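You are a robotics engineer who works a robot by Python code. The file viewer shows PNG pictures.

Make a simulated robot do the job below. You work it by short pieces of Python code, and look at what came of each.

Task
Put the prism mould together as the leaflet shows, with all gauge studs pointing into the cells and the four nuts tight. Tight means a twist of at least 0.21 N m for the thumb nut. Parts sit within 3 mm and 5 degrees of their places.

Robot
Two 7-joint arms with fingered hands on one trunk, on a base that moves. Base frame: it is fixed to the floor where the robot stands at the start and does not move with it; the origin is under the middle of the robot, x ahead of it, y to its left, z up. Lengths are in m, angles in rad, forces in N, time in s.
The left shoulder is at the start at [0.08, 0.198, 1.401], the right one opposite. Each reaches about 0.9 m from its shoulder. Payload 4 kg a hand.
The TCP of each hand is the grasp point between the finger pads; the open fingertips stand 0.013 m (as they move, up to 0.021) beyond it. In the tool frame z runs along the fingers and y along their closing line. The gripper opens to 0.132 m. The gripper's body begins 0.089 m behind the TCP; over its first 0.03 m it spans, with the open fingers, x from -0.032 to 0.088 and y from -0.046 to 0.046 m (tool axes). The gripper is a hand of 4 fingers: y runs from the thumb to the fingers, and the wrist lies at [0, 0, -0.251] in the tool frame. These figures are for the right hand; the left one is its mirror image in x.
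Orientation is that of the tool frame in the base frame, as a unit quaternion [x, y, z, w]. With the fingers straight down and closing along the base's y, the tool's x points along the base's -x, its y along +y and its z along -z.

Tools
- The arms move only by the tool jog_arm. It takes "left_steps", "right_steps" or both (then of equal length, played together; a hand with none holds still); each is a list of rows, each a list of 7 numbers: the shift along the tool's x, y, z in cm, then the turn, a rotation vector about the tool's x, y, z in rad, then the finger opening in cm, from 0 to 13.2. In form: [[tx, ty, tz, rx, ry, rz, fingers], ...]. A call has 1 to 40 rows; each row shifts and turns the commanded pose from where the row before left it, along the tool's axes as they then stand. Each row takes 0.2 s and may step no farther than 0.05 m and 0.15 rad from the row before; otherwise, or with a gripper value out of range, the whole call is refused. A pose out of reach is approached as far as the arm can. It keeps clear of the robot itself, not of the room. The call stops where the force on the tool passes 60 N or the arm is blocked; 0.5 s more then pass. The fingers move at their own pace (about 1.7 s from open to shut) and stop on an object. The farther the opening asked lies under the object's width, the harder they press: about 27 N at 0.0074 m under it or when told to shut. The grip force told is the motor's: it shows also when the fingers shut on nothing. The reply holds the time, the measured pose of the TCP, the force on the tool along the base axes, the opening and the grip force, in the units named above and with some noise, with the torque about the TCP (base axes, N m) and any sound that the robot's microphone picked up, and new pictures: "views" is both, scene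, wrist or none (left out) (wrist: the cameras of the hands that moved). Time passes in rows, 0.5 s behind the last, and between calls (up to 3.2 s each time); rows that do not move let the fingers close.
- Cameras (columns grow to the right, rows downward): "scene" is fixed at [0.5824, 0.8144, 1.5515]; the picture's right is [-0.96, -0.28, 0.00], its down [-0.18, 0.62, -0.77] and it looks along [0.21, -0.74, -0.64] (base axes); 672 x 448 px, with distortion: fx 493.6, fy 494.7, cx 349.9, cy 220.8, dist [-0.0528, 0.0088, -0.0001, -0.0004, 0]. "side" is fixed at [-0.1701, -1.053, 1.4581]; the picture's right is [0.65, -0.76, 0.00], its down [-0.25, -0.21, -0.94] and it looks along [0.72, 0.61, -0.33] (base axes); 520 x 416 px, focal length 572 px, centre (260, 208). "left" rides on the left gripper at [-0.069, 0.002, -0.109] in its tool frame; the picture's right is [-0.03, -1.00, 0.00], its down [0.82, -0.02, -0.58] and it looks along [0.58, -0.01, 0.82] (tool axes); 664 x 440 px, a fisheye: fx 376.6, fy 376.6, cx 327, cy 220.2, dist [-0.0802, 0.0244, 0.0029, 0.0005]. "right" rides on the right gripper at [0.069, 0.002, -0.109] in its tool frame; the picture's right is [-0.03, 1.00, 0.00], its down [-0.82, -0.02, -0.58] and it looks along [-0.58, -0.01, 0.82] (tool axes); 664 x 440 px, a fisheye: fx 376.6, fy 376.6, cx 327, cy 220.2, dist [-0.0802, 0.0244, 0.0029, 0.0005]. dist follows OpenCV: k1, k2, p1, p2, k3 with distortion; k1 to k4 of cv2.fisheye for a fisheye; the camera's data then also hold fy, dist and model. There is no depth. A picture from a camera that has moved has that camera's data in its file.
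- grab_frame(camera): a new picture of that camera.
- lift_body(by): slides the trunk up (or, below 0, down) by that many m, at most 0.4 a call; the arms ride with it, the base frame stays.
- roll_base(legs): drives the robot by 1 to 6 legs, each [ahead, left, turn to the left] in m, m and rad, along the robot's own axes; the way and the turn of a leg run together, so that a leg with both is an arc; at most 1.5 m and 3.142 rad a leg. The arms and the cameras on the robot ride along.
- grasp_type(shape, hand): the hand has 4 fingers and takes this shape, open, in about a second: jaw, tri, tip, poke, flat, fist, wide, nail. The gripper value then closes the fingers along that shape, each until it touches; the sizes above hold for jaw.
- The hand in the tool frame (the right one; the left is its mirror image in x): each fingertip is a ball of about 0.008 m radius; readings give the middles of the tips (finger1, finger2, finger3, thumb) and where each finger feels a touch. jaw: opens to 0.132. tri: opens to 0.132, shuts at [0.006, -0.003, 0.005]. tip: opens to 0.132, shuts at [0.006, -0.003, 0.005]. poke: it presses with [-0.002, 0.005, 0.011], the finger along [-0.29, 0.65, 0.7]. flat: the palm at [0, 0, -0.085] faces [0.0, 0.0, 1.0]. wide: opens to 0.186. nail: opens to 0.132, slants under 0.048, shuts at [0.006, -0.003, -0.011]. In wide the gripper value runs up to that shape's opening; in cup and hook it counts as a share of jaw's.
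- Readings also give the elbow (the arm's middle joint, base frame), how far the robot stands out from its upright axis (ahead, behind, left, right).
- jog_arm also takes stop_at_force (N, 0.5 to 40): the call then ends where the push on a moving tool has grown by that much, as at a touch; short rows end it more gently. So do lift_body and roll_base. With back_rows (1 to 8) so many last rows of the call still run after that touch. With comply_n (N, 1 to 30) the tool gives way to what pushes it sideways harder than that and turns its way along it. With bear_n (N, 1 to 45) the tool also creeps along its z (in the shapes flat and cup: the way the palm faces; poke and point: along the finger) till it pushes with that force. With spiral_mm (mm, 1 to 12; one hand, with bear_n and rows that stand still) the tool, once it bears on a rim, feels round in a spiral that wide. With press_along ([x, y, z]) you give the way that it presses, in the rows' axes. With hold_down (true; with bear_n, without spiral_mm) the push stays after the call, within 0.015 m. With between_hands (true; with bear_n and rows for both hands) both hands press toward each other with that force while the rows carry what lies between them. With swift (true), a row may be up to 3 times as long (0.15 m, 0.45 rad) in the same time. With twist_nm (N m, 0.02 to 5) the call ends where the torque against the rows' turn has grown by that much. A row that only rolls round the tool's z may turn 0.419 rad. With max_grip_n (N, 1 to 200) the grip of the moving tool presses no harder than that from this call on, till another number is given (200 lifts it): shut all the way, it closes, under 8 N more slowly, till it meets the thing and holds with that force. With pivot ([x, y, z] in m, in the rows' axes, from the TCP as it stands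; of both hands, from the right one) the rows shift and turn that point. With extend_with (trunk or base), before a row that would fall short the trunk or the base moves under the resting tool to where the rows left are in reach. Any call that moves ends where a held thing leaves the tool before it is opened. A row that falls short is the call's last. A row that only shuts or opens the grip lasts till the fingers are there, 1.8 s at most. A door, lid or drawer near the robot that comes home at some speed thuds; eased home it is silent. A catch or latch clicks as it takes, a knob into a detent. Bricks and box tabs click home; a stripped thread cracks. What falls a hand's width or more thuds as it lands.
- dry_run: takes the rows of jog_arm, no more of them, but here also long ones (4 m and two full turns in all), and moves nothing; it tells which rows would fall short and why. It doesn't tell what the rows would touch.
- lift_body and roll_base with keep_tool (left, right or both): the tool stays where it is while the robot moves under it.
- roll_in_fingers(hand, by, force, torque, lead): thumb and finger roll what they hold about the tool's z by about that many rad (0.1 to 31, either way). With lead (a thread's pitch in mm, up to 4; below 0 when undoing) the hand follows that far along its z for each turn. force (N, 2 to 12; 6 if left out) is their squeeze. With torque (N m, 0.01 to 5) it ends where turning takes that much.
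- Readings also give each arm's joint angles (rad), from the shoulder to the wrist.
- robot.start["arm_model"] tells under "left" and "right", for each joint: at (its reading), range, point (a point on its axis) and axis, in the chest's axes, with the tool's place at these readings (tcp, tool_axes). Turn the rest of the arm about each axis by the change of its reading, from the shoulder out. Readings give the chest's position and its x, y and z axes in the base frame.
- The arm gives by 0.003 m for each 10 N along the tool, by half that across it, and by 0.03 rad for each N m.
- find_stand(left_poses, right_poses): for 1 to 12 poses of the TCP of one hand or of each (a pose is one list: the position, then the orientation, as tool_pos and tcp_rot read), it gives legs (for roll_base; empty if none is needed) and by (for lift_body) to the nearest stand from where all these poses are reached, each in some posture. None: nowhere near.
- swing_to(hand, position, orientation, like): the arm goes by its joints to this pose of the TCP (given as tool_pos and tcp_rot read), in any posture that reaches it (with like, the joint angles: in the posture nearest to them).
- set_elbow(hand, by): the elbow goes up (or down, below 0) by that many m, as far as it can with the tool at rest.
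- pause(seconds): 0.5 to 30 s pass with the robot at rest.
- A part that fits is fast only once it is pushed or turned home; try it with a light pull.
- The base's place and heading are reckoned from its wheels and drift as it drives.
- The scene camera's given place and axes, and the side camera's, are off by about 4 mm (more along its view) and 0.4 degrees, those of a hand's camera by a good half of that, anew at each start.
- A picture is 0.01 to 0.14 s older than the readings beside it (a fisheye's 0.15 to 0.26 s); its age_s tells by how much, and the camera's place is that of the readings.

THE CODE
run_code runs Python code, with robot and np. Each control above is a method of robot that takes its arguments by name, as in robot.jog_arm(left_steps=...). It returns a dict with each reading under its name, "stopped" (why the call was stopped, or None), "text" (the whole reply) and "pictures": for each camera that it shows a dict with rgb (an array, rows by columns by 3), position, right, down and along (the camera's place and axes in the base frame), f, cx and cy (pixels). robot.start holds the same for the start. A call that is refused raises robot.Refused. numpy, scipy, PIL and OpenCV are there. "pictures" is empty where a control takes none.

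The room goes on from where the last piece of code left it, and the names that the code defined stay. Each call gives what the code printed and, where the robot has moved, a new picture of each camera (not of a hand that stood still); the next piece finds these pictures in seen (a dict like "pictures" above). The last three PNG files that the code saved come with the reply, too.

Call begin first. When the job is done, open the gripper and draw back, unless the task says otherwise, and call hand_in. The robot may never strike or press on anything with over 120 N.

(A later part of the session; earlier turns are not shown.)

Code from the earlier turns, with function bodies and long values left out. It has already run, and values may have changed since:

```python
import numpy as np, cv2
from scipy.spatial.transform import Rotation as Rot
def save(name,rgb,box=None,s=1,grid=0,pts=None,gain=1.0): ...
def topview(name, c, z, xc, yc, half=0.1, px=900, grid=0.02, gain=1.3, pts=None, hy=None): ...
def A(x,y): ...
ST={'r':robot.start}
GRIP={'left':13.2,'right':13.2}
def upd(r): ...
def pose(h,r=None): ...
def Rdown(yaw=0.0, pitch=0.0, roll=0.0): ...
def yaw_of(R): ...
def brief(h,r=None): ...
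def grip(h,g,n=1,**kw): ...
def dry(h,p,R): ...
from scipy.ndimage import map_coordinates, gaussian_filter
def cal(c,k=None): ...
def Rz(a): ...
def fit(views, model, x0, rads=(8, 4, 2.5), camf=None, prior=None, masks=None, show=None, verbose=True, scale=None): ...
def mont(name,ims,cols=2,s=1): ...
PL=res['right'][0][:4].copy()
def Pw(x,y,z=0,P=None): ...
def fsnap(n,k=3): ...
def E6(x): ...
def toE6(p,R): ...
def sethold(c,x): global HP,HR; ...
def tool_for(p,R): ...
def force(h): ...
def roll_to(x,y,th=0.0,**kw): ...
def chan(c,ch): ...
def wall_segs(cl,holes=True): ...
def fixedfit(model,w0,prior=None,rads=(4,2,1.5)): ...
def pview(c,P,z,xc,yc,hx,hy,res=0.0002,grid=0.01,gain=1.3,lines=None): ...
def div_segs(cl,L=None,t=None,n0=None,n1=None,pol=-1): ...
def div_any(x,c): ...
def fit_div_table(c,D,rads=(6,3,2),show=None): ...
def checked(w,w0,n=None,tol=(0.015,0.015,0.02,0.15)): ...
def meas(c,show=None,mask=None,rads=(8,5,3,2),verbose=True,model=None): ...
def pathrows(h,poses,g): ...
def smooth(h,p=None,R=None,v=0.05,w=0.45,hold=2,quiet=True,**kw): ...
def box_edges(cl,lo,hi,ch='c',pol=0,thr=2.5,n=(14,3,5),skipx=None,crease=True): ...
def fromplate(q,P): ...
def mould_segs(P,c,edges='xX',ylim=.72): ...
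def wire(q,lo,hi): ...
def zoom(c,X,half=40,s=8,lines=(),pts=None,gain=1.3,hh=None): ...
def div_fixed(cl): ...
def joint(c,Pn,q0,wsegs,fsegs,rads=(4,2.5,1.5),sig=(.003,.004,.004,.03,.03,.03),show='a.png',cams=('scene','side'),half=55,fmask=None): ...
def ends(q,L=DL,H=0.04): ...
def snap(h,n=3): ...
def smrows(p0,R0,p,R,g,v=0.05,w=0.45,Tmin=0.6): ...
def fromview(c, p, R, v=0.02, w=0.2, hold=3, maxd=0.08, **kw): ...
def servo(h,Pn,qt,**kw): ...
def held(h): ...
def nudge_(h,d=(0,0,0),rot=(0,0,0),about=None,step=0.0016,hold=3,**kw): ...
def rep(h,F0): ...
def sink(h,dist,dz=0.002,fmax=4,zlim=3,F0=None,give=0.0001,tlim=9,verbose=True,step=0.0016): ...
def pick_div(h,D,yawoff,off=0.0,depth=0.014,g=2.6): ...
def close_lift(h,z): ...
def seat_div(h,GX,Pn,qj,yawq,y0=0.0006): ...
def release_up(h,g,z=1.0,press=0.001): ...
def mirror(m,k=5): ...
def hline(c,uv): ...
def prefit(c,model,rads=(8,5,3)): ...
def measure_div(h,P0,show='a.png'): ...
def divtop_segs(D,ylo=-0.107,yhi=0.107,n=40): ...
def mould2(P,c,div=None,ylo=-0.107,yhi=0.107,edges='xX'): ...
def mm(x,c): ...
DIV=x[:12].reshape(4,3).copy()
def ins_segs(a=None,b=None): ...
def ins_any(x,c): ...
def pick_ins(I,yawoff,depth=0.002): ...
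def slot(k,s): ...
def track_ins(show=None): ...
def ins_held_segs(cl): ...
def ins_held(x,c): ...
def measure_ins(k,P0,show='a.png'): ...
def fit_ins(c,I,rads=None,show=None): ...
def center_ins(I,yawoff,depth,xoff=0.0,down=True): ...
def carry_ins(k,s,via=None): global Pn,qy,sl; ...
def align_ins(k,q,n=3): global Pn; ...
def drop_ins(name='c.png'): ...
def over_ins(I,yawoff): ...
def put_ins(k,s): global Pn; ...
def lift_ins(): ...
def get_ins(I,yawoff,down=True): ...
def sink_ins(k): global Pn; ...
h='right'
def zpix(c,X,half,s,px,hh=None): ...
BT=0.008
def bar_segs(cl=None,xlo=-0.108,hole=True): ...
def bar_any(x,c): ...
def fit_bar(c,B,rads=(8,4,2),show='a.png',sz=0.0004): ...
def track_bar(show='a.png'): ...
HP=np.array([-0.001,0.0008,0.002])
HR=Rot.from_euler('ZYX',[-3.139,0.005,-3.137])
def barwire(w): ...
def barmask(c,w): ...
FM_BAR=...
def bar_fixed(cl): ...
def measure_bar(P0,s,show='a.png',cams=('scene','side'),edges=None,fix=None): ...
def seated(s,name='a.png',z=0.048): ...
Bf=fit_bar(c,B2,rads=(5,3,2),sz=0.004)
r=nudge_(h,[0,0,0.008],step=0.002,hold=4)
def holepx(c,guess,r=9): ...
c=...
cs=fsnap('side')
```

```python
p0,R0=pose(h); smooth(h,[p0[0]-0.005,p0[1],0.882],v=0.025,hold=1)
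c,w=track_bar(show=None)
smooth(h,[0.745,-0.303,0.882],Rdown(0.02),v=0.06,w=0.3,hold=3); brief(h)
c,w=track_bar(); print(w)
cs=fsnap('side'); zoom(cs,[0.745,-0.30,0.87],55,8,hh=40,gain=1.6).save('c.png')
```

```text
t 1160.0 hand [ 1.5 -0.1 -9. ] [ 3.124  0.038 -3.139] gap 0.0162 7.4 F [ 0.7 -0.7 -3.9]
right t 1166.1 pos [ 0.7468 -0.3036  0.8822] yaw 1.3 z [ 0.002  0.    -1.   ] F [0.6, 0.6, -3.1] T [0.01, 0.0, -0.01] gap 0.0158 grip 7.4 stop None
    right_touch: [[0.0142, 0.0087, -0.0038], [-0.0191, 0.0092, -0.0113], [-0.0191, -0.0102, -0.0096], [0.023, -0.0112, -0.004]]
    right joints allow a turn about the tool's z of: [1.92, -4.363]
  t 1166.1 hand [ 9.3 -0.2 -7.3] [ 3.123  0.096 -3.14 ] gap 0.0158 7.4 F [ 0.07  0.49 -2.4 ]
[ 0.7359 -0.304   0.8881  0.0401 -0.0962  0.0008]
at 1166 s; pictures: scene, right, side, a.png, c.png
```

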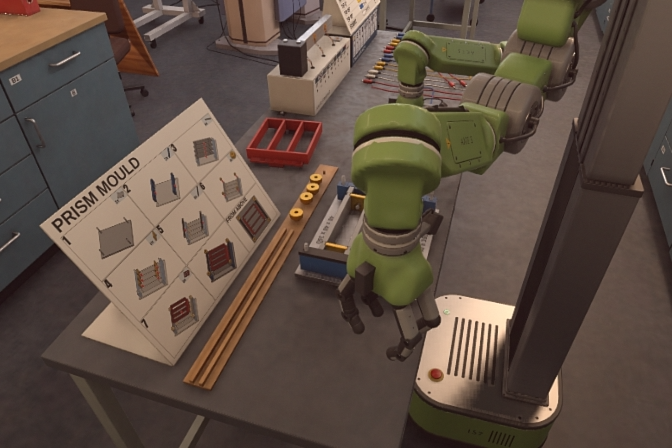

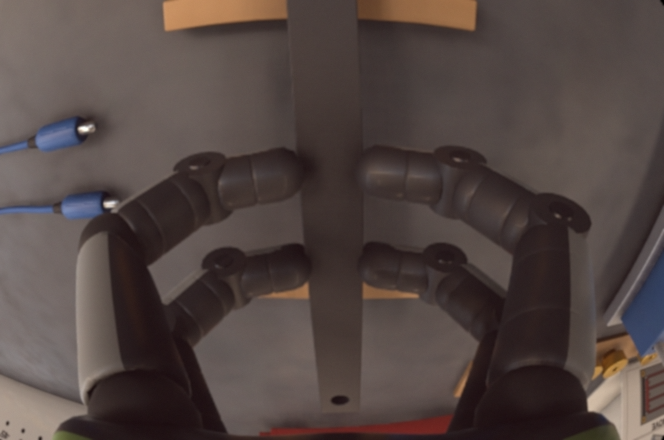

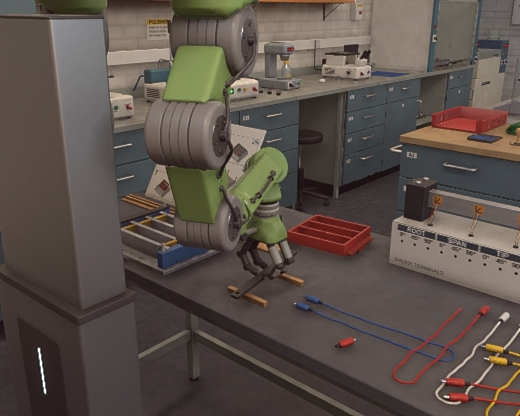

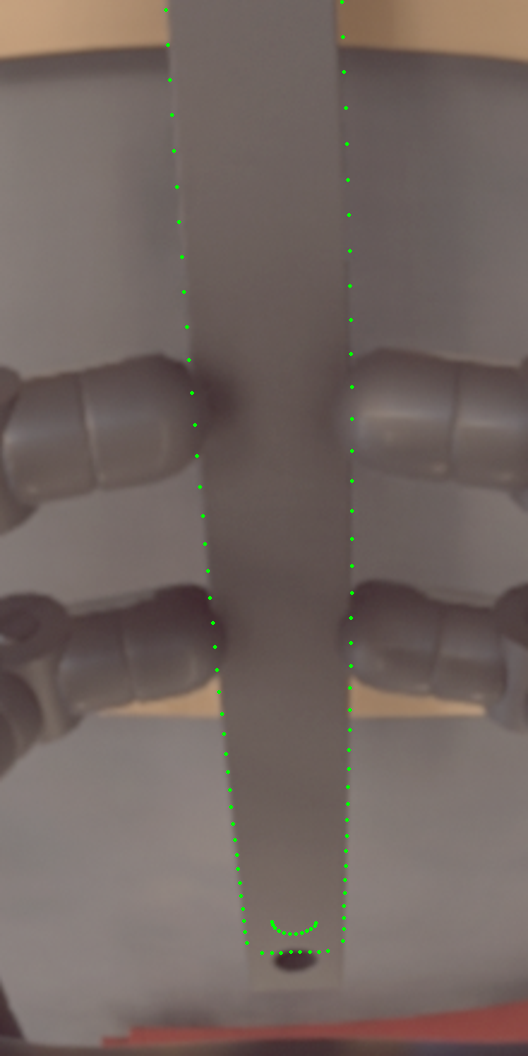

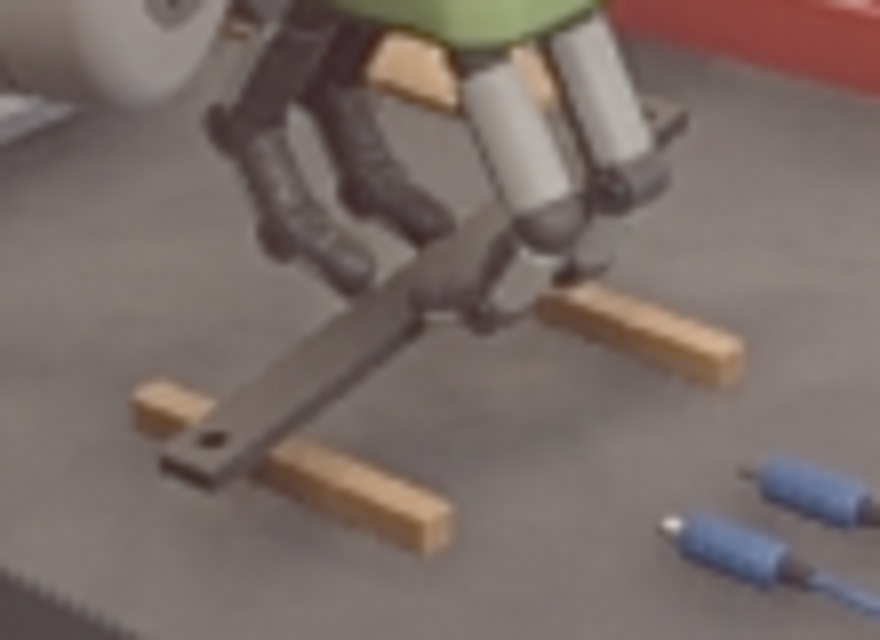

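```python
r=nudge_(h,[0,0,-0.010],step=0.003,hold=1,stop_at_force=6); rep(h,np.zeros(3)); print(r['right_touch'])
st,F0=sink(h,0.016,dz=0.003,fmax=5,zlim=0.8,F0=np.zeros(3),give=0); print(st); brief(h)
cs=fsnap('side'); zoom(cs,[0.745,-0.30,0.87],55,8,hh=40,gain=1.6).save('c.png')
```

```text
[ 0.7449 -0.3037  0.8736] F [-0.3  0.9 -2.7] T [-0.01, -0.04, -0.01] 
[[0.0138, 0.0088, -0.0037], [-0.0182, 0.0107, -0.0094], [-0.0187, -0.0102, -0.0099], [0.0228, -0.0107, -0.0041]]
   [ 0.745  -0.3022  0.8699] F [ 0.   0.4 -2.5] T [0.01, 0.02, -0.01] 
   [ 0.7449 -0.3037  0.8663] F [-0.1  0.1 -3. ] T [-0.01, 0.02, 0.01] 
   [ 0.7455 -0.303   0.8655] F [ 0.1 -1.   0.5] T [-0.03, 0.05, 0.0] 
   [ 0.7456 -0.3024  0.8639] F [-0.8  0.2  7.3] T [-0.01, -0.01, -0.01] stopped in row 4 (right hand):
stop
right t 1172.2 pos [ 0.7456 -0.3024  0.8639] yaw 1.3 z [ 0.002 -0.002 -1.   ] F [0.3, 0.1, -1.5] T [-0.01, -0.01, -0.01] gap 0.0156 grip 7.9 stop stopped in row 4 (right hand): the force on the tool changed by as much as was asked; the commanded pose now lies on the row's line, as far along as the tool got
    right_touch: [[0.0158, 0.0089, -0.0038], [-0.0216, 0.0089, -0.0039], [-0.0155, -0.0111, -0.0036], [0.0201, -0.012, -0.0041]]
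    right joints allow a turn about the tool's z of: [1.745, -4.363]
    stopped in row 4 (right hand): the force on the tool changed by as much as was asked; the commanded pose now lies on the row's line, as far along as the tool got
at 1172 s; pictures: scene, right, side, c.png
```

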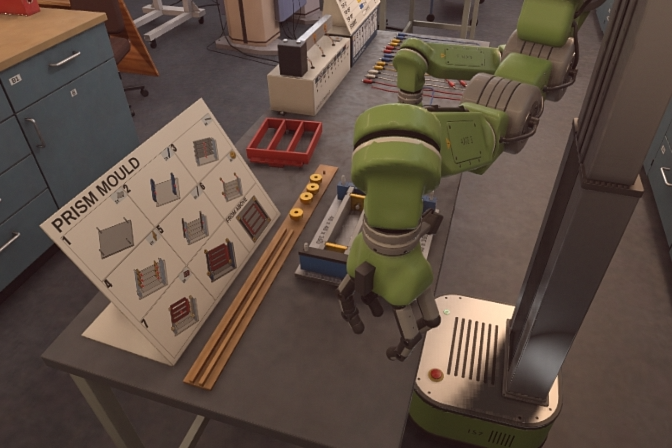

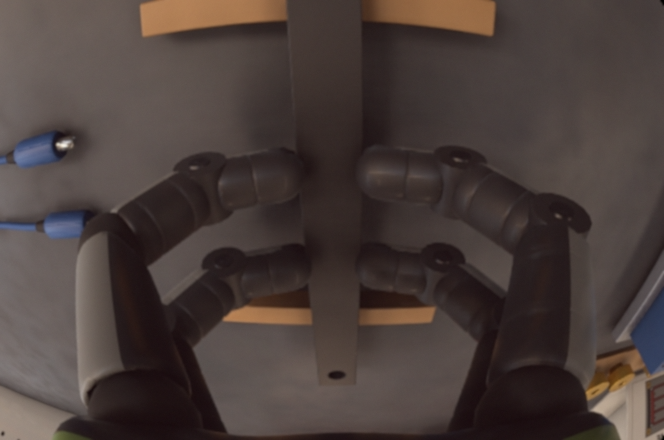

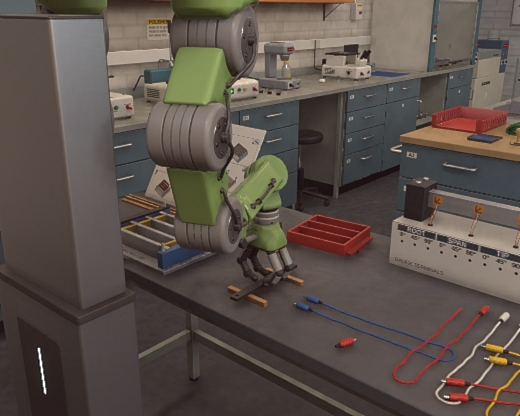

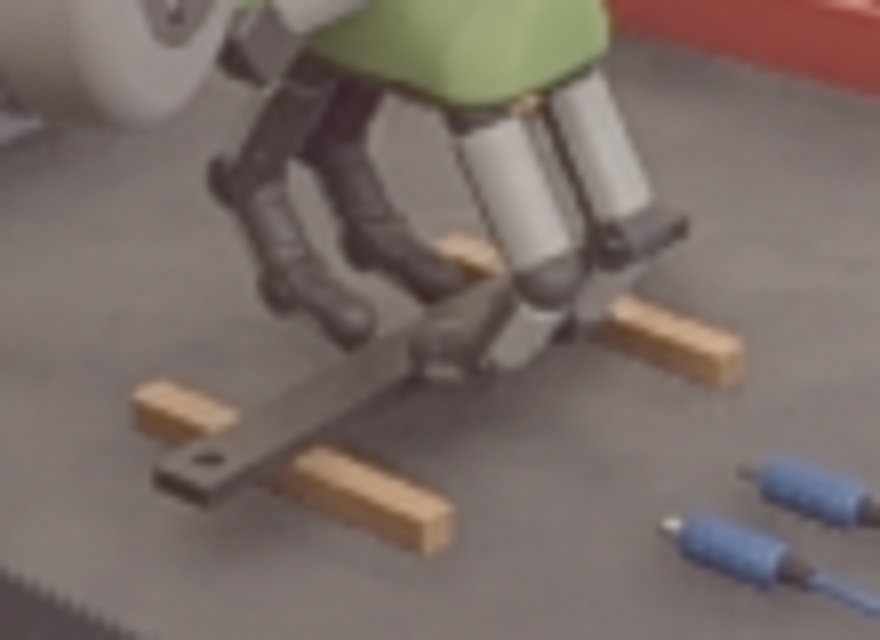

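```python
grip(h,3.0,n=3); r=nudge_(h,[0,0,0.02],step=0.004,stop_at_force=3)
p0,R0=pose(h); smooth(h,[0.80,-0.33,0.97],v=0.07)
upd(robot.grasp_type(shape='jaw',hand='right')); GRIP[h]=13.2; grip(h,3.4,quiet=True)
smooth(h,[0.87,-0.50,1.03],v=0.1)
roll_to(0.308,0.06); brief(h)
smooth(h,[0.69,-0.303,0.93],Rdown(0.03),v=0.08,hold=3); c2=snap(h)
topview('b.png',cal(c2),0.8697,0.745,-0.303,half=0.13,hy=0.05,px=1000,gain=1.6)
```

```text
right t 1174.0 pos [ 0.7455 -0.3027  0.8636] yaw 1.3 z [ 0.002  0.    -1.   ] F [-0.1, 0.1, -0.1] T [0.0, 0.01, 0.0] gap 0.029 grip 0.0 stop None
    right joints allow a turn about the tool's z of: [1.745, -4.363]
base [0.3059, 0.0649, -0.012] None
right t 1186.8 pos [ 0.7509 -0.2322  1.0319] yaw 0.5 z [ 0.    -0.002 -1.   ] F [0.1, 0.5, 0.0] T [0.01, -0.02, -0.01] gap 0.0332 grip 0.0 stop None
at 1189 s; pictures: scene, right, left, side, b.png
```

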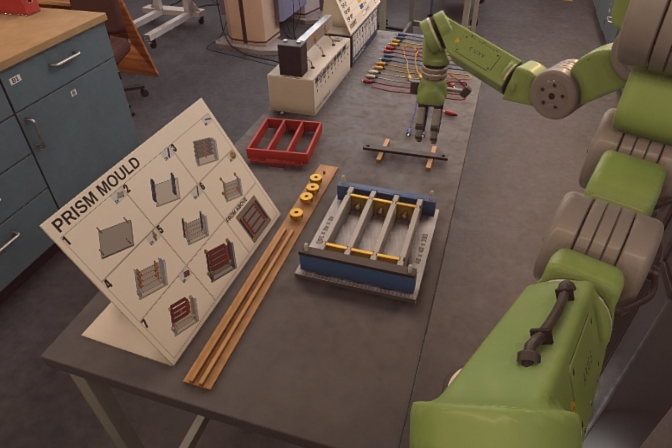

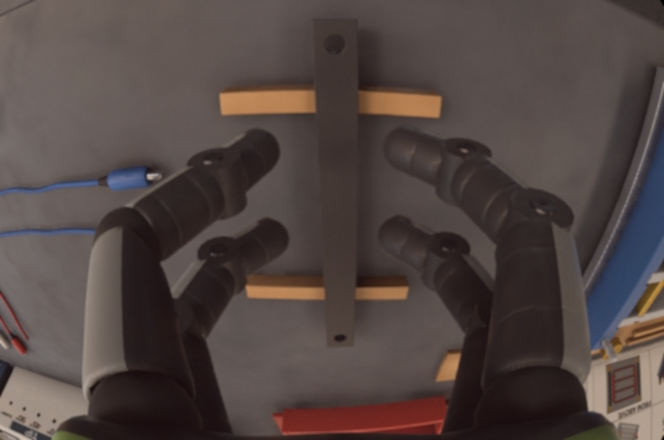

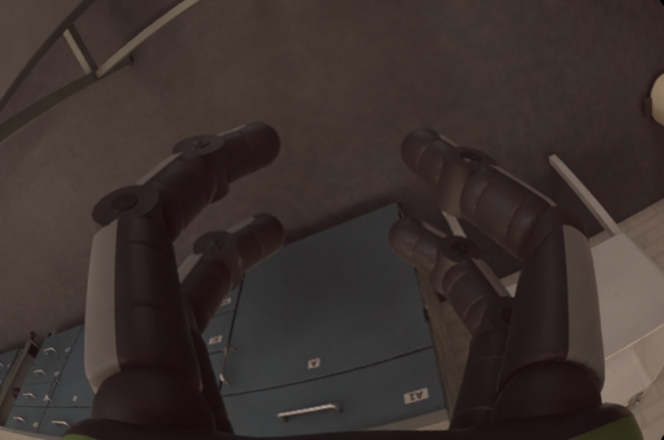

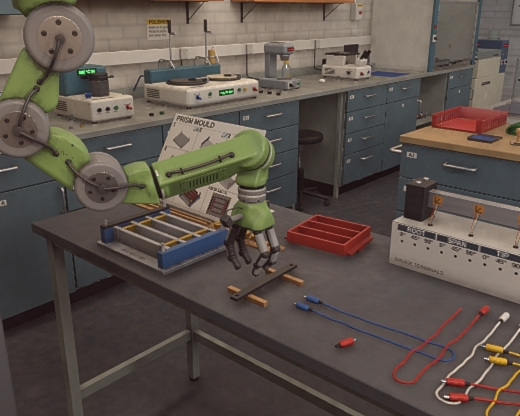

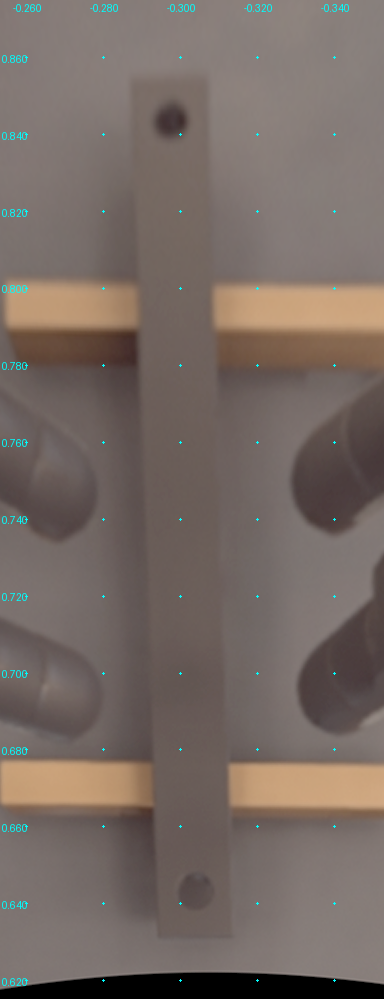

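```python
B=fit_bar(c2,[0.7435,-0.3008,0.8697,0.033],rads=(4,2,1.5),sz=0.003,show=None)
smooth(h,[B[0],B[1],0.895],Rdown(B[3]),v=0.05,hold=3)
c=snap(h); B=fit_bar(c,B,sz=0.001,show=None)
fromview(c,[B[0],B[1],B[2]+0.012],Rdown(B[3]),hold=1)
r=nudge_(h,[0,0,-0.0115],step=0.003,stop_at_force=3); brief(h)
for i in range(2):
    c=snap(h); Bf=fit_bar(c,B,sz=0.005,show=None); e=c['tR'].inv().apply(Bf[:3]-c['tp']); print(e,Bf[3]-yaw_of(c['tR']))
    if abs(e[1])<0.0008 and abs(e[2]-0.0012)<0.0009: break
    assert np.abs(e).max()<0.005
    nudge_(h,c['tR'].apply([0,e[1],e[2]-0.0012]),stop_at_force=3)
sethold(c,Bf)
grip(h,0.0,quiet=True,max_grip_n=12); grip(h,0.0,n=3)
assert 0.013<ST['r']['right_finger_gap']<0.02
r=nudge_(h,[0,0,0.012],step=0.002,stop_at_force=8); brief(h)
hp,hr=HP.copy(),HR
c,w=track_bar(); print(holepx(c,(336,364)))
```

```text
n [118] med|res| [0.36]
  bar [ 0.7431 -0.3005  0.8698  0.033 ]
n [101] med|res| [0.29]
  bar [ 0.7477 -0.2998  0.8669  0.0298]
right t 1194.4 pos [ 0.7483 -0.3011  0.8657] yaw 1.9 z [ 0.002 -0.002 -1.   ] F [0.1, -0.1, 1.3] T [0.0, 0.01, -0.02] gap 0.0332 grip 0.0 stop None
    right joints allow a turn about the tool's z of: [2.618, -3.491]
n [96] med|res| [0.2]
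  bar [ 0.7447 -0.3007  0.8688  0.0299]
[ 0.0024  0.0006 -0.0017] -0.005425273840630469
n [93] med|res| [0.23]
  bar [ 0.7449 -0.3004  0.8693  0.0295]
[ 0.0023 -0.0005  0.0008] -0.005719690674098655
right t 1197.9 pos [ 0.7473 -0.3005  0.8692] yaw 2.1 z [ 0.    -0.004 -1.   ] F [-0.4, 0.3, 0.1] T [-0.03, -0.02, 0.01] gap 0.0148 grip 12.3 stop None
    right_touch: [[0.0184, 0.01, 0.0055], [-0.018, 0.0095, 0.0054], [-0.0195, -0.0101, 0.0047], [0.0184, -0.0097, 0.0054]]
    right joints allow a turn about the tool's z of: [2.618, -3.491]
right t 1200.7 pos [ 0.7466 -0.2993  0.8811] yaw 2.1 z [ 0.    -0.004 -1.   ] F [-0.6, -0.2, -2.4] T [0.02, -0.03, 0.03] gap 0.0148 grip 12.0 stop None
    right_touch: [[0.0188, 0.0094, 0.0052], [-0.0179, 0.0095, 0.0041], [-0.0192, -0.0101, 0.0059], [0.0175, -0.0103, 0.0045]]
    right joints allow a turn about the tool's z of: [2.618, -3.491]
  t 1200.7 hand [4.9 0.6 1.9] [-3.122  0.032 -3.139] gap 0.0148 12.0 F [-0.01  0.37 -3.  ]
[332.3568 363.7005]
at 1201 s; pictures: scene, right, side, a.png
```

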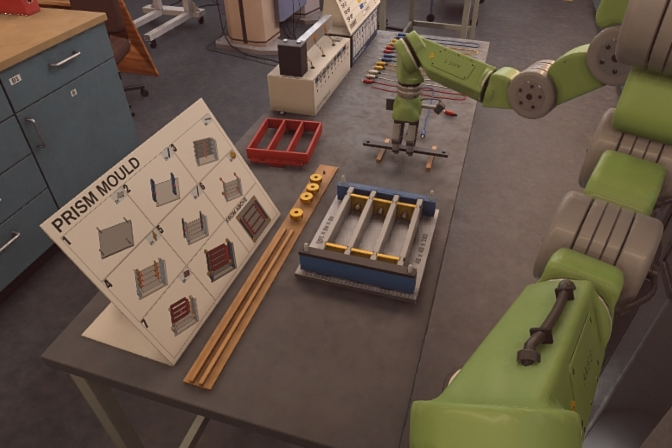

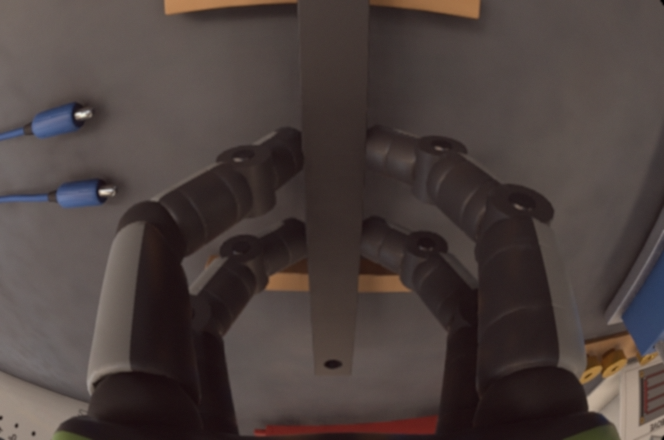

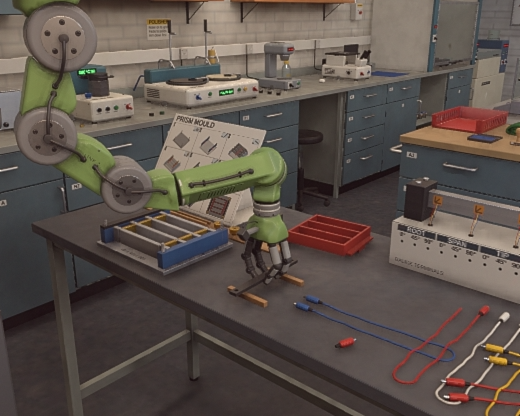

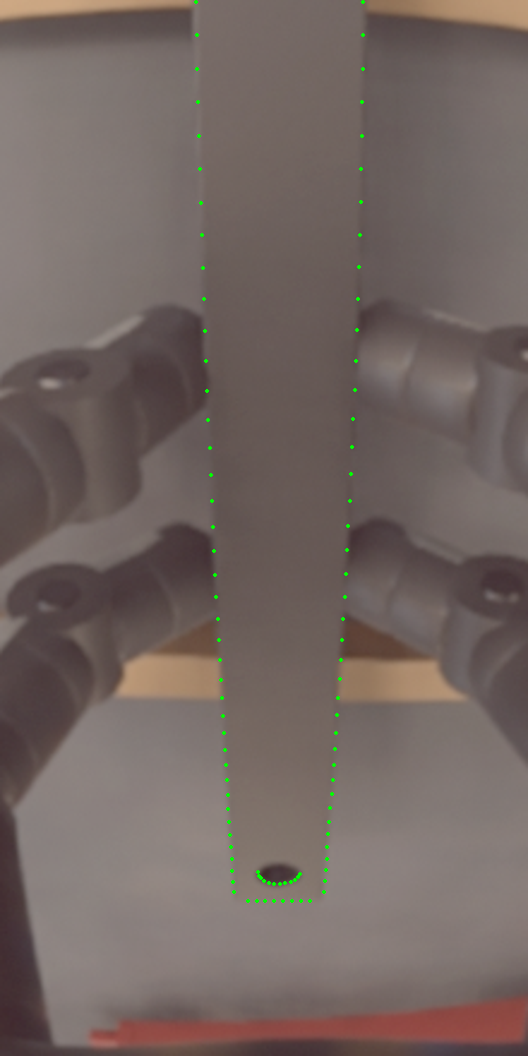

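```python
HP=np.array([0.0015,0.0006,0.0005]); HR=Rot.from_euler('ZYX',[-3.122,-0.003,-3.139])
p0,R0=pose(h); smooth(h,[p0[0],p0[1],0.965],v=0.035,hold=0)
p,R=tool_for(Pw(0,-0.118,0.10,PL),Rz(PL[3])); print(p,yaw_of(R))
smooth(h,p,R,v=0.07,hold=0)
p,R=tool_for(Pw(0,-0.118,0.085,PL),Rz(PL[3])); smooth(h,p,R,v=0.025,hold=3); brief(h)
c=snap(h); w0=toE6(*held(h)); c['mask']=FM_BAR|barmask(c,w0); P0=PL+[-0.001,0.002,0,0.004]
Pn=fit([c],lambda x,c:mould2(x,c,DIV,edges='y'),P0,rads=(12,6,3,2),prior=lambda x:(x-P0)/[.003,.003,.002,.01]*.5,show='b.png'); print(Pn)
checked(Pn,PL,tol=(.008,.008,.005,.03))
Pn,q=measure_bar(Pn,-1)
```

```text
[ 0.7453 -0.0629  0.9628] -0.0012200247685692424
right t 1208.7 pos [ 0.7452 -0.0622  0.9467] yaw 0.1 z [ 0.006  0.002 -1.   ] F [0.3, -0.8, -2.9] T [-0.02, -0.02, -0.01] gap 0.0136 grip 12.2 stop None
    right_touch: [[0.0181, 0.01, 0.0049], [-0.0175, 0.0097, 0.005], [-0.0182, -0.0103, 0.0052], [0.018, -0.0097, 0.0057]]
    right joints allow a turn about the tool's z of: [2.443, -4.014]
n [278] med|res| [0.54]
[ 0.7434  0.055   0.8624 -0.012 ]
  Pn [ 0.7434  0.055   0.8624 -0.012 ]
n [96, 81, 68] med|res| [0.27, 0.2, 0.3]
  joint q [  -1.2 -116.2   85.6] [-0.001 -0.018  0.012]
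  in hand [ 3.9  0.3 -0.1] [-3.127  0.012 -3.133]
  holes(bottom) far [-1.1  1.8 79.3] near [-1.   1.9 75.8]
at 1209 s; pictures: scene, right, side, b.png, a.png
```

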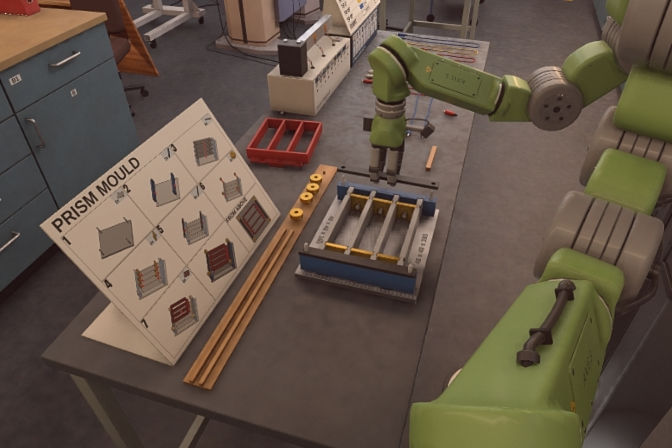

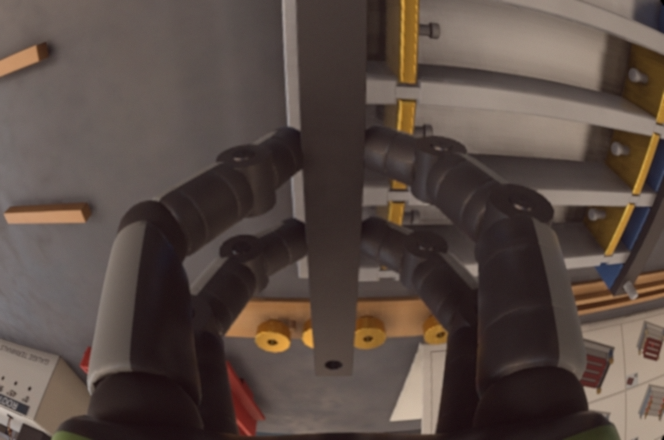

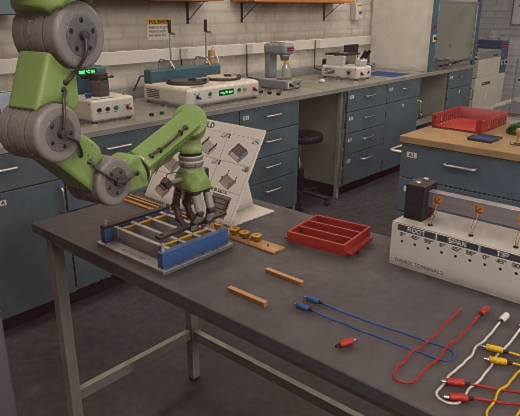

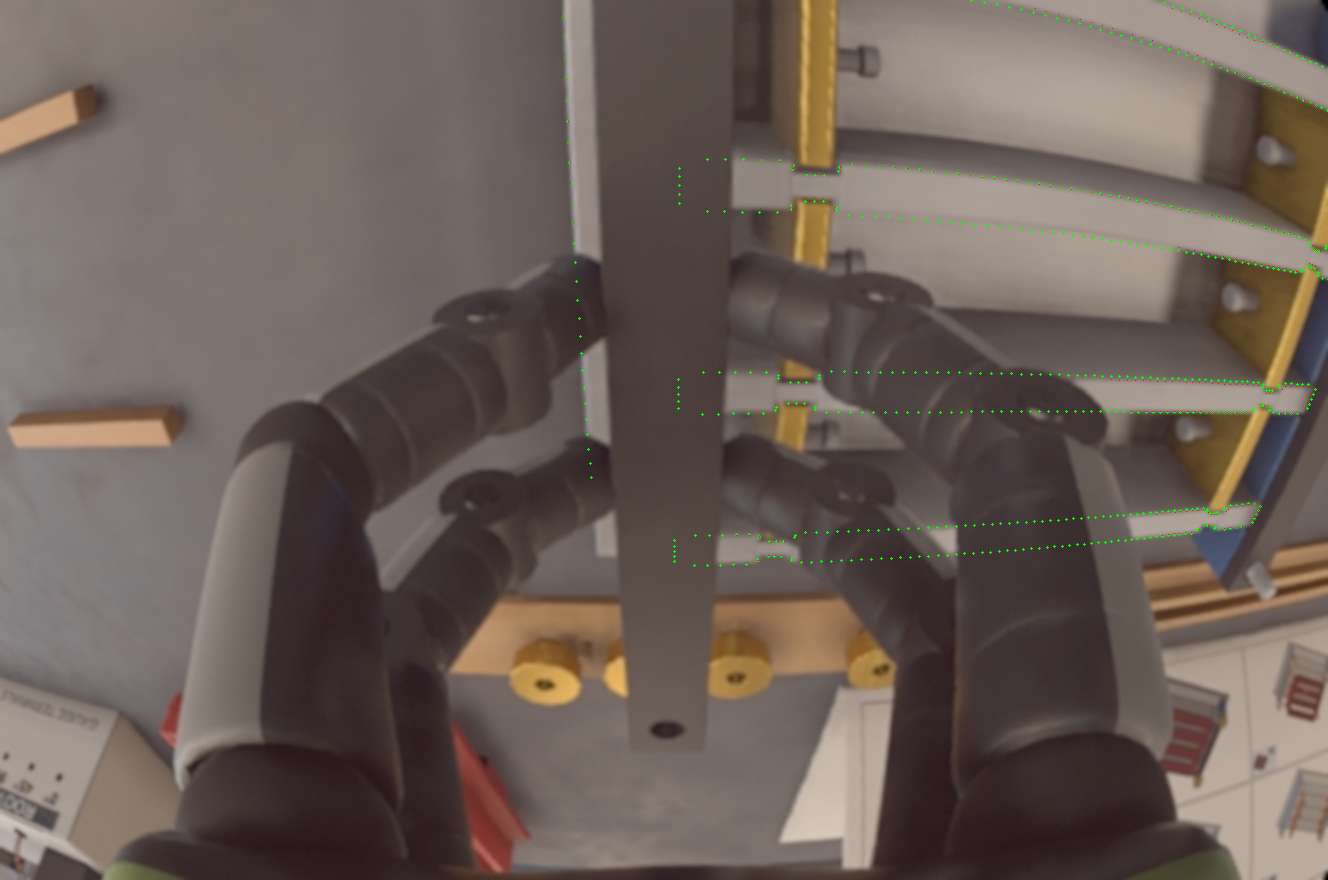

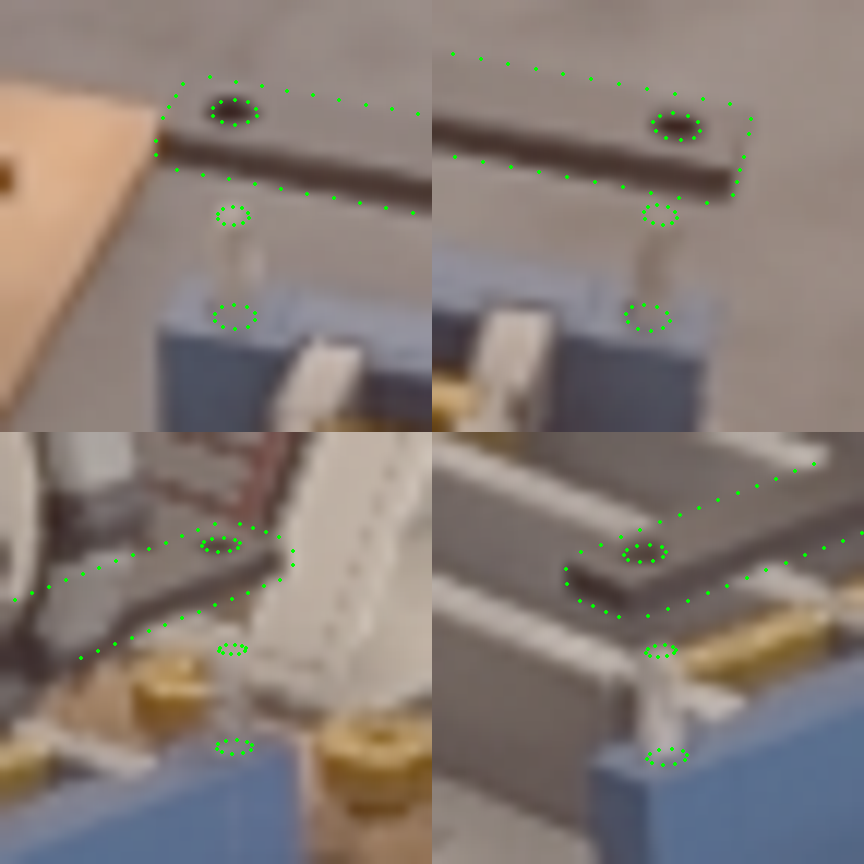

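```python
servo(h,Pn,[0,-0.118,0.075,0],v=0.01,w=0.05)
Pn,q=measure_bar(Pn,-1)
def bar_err(q,s):
    b=q[:3]+E6(q).apply([0,0,-BT]); return np.r_[0,s*.118]-b[:2]
e=bar_err(q,-1)
if np.abs(e).max()>0.0005 or abs(q[3])>0.004:
    assert np.abs(e).max()<0.004
    nudge_(h,[e[0],e[1],0],rot=[0,0,-q[3]]); Pn,q=measure_bar(Pn,-1)
```

```text
Pn [ 0.7445  0.0536  0.862  -0.0157]
n [93, 78, 73] med|res| [0.23, 0.18, 0.41]
  joint q [   0.  -117.8   74.4] [ 0.003 -0.003  0.   ]
  in hand [3.6 0.3 0.3] [-3.128  0.015 -3.127]
  holes(bottom) far [ 0.   0.5 66.7] near [ 0.  -0.1 66. ]
at 1211 s; pictures: scene, right, side, a.png
```

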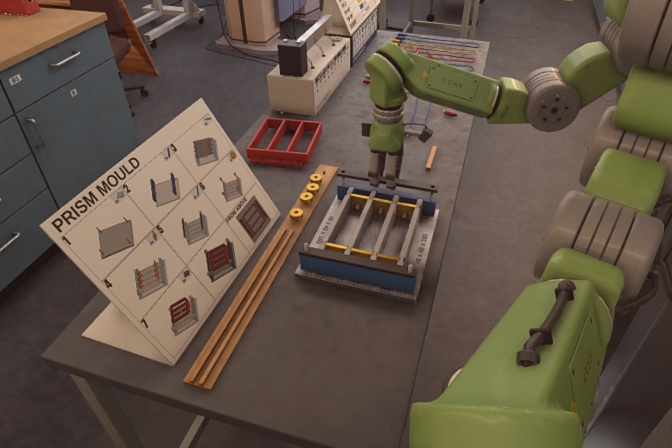

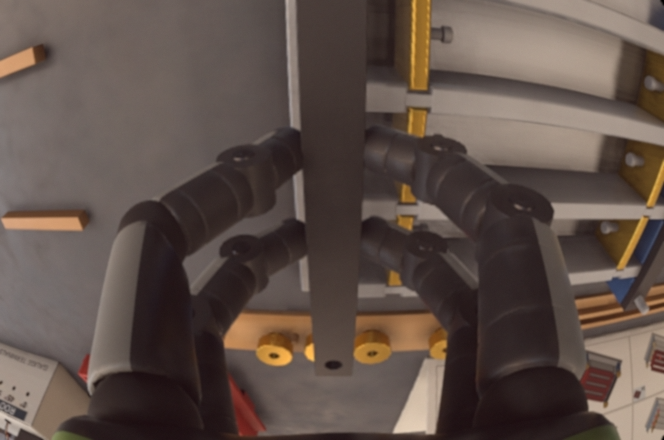

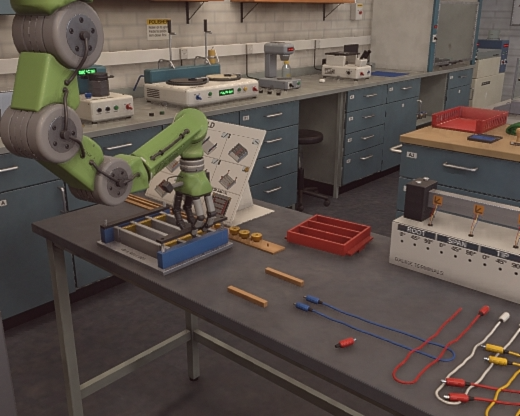

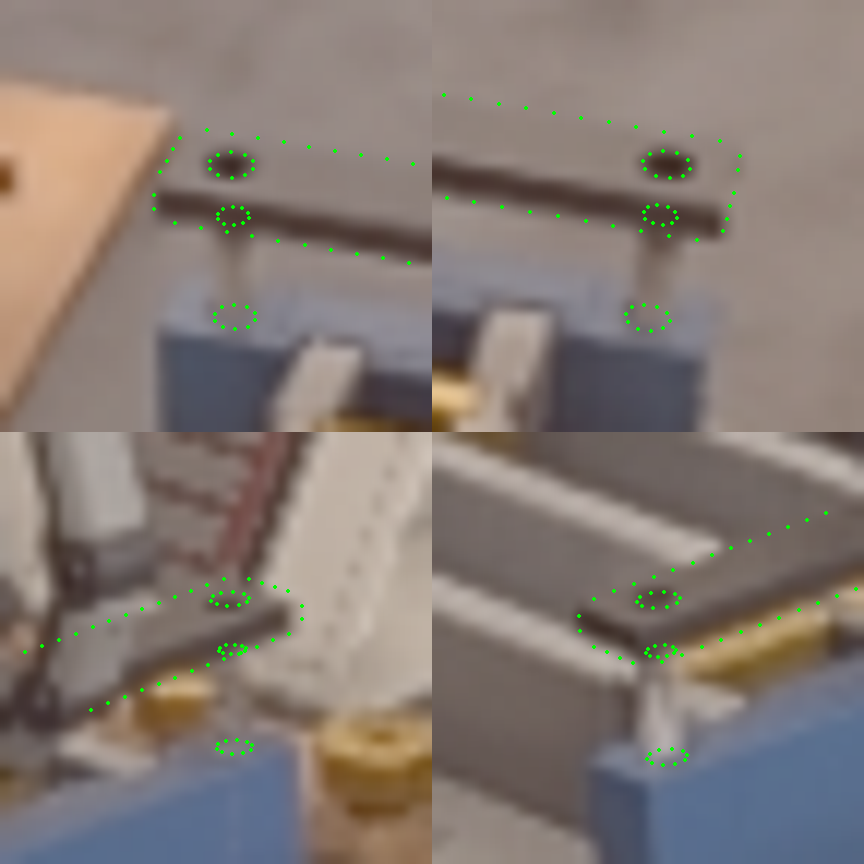

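```python
st,F0=sink(h,0.009,dz=.0015,fmax=3,zlim=1.5,give=0.0002); print(st)
if st=='end':
    st,F0=sink(h,0.014,dz=.002,fmax=4,zlim=2.0,give=0.0002,F0=F0); print(st)
Pn,q=measure_bar(Pn,-1)
```

```text
[ 0.7474 -0.0633  0.9347] F [-0.4  0.3  0. ] T [0.01, -0.03, -0.02] 
   [ 0.7474 -0.0645  0.9331] F [-0.2 -0.1  0.1] T [-0.03, -0.01, -0.02] 
   [ 0.7478 -0.0643  0.932 ] F [0.3 0.3 0. ] T [0.0, -0.01, -0.02] 
   [ 0.7477 -0.0655  0.9303] F [-0.3  0.   0.6] T [0.0, -0.03, 0.02] 
   [ 0.746  -0.064   0.9284] F [-0.5 -0.1  0.3] T [0.0, 0.01, -0.01] 
   [ 0.7475 -0.0633  0.9286] F [-1.1  0.2  0.4] T [0.0, 0.01, -0.01] 
end
   [ 0.7472 -0.0653  0.9255] F [-0.1  0.1  0.2] T [-0.01, 0.01, 0.01] 
   [ 0.7475 -0.0638  0.9235] F [ 0.  -0.3 -0.2] T [-0.03, -0.01, 0.01] 
   [ 0.7459 -0.0647  0.923 ] F [-0.1 -0.1 -0.1] T [0.0, 0.0, -0.01] 
   [ 0.7466 -0.0643  0.9196] F [ 0.1 -0.2  0.4] T [0.0, -0.05, 0.0] 
   [ 0.7469 -0.0644  0.9192] F [-0.3  0.6  1.9] T [0.04, -0.07, 0.07] 
   [ 0.7465 -0.063   0.9177] F [-0.5 -0.5  5. ] T [0.06, -0.06, 0.01] 
force
  Pn [ 0.7438  0.0548  0.865  -0.0177]
n [79, 59, 46] med|res| [0.22, 0.48, 0.74]
  joint q [  -0.6 -117.7   53.4] [-0.001 -0.016  0.002]
  in hand [5.3 0.3 1.2] [-3.121  0.024 -3.128]
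  holes(bottom) far [-0.4  0.2 47. ] near [-0.4  0.4 43.8]
at 1225 s; pictures: scene, right, side, a.png
```

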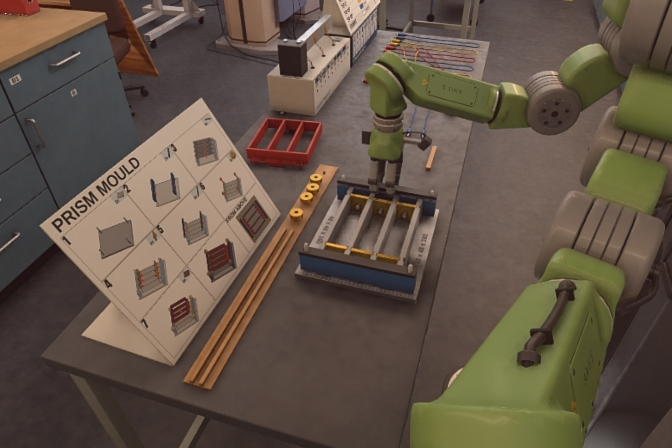

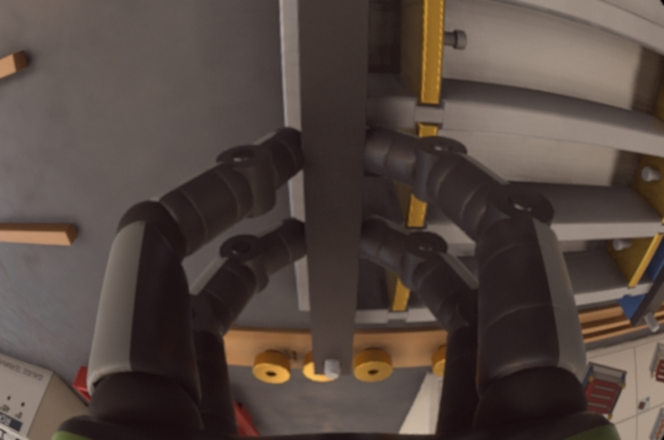

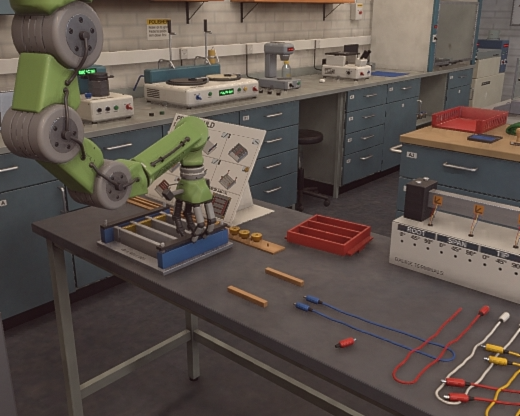

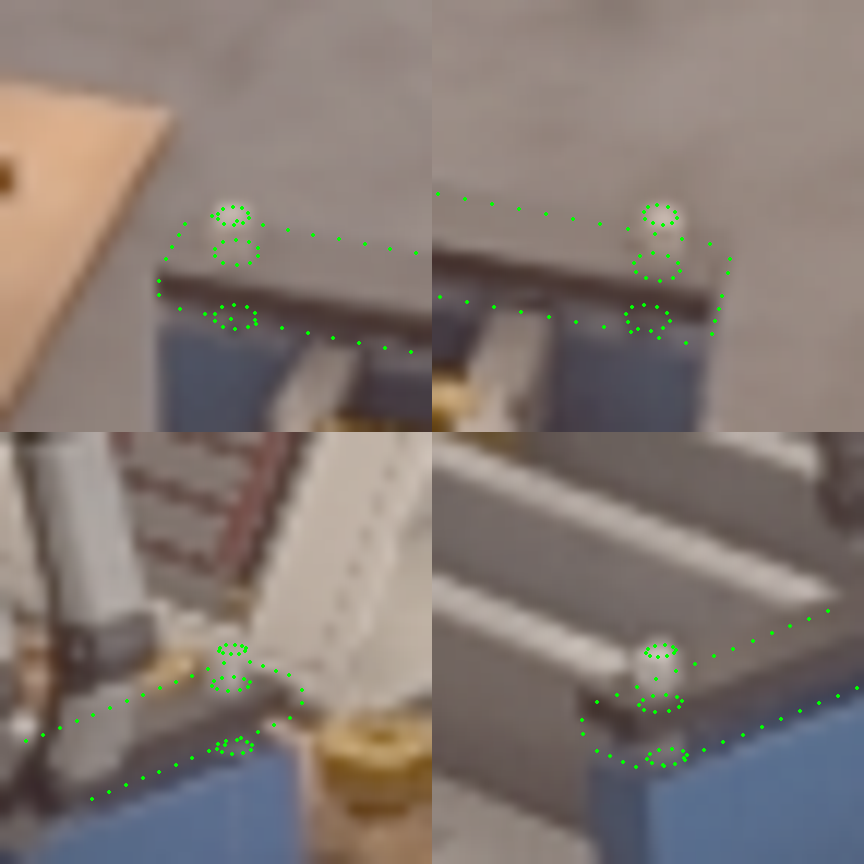

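```python
nudge_(h,[0,0,0.0018],hold=1); grip(h,2.9,n=3)
r=nudge_(h,[0,0,0.02],step=0.004,stop_at_force=3); brief(h)
p0,R0=pose(h); smooth(h,[p0[0],p0[1],0.98],v=0.06)
smooth(h,[0.90,-0.06,0.96],Rdown(0.0),v=0.08); grip(h,8.0,quiet=True)
seated(-1)
c1=snap(h); save('b.png',c1['rgb'],s=1.6,gain=1.4)
cs=fsnap('side'); cz=fsnap('scene')
mont('c.png',[zoom(cs,[0.927,-0.07,0.87],30,15,hh=20,gain=1.4),zoom(cz,[0.927,-0.04,0.87],30,15,hh=20,gain=1.4)],1)
```

```text
right t 1227.3 pos [ 0.7461 -0.0644  0.9198] yaw 0.0 z [-0.01  -0.012 -1.   ] F [-0.6, -1.3, 3.3] T [0.05, -0.03, -0.04] gap 0.0297 grip 0.1 stop None
    right_touch: [-, [-0.0223, 0.0234, 0.0145], -, -]
    right joints allow a turn about the tool's z of: [2.269, -4.189]
right t 1229.3 pos [ 0.7465 -0.0643  0.9377] yaw 0.1 z [-0.01  -0.014 -1.   ] F [-0.3, -0.5, 0.3] T [0.0, 0.0, -0.02] gap 0.0284 grip 0.1 stop None
    right joints allow a turn about the tool's z of: [2.443, -4.014]
at 1234 s; pictures: scene, right, side, a.png, b.png, c.png
```

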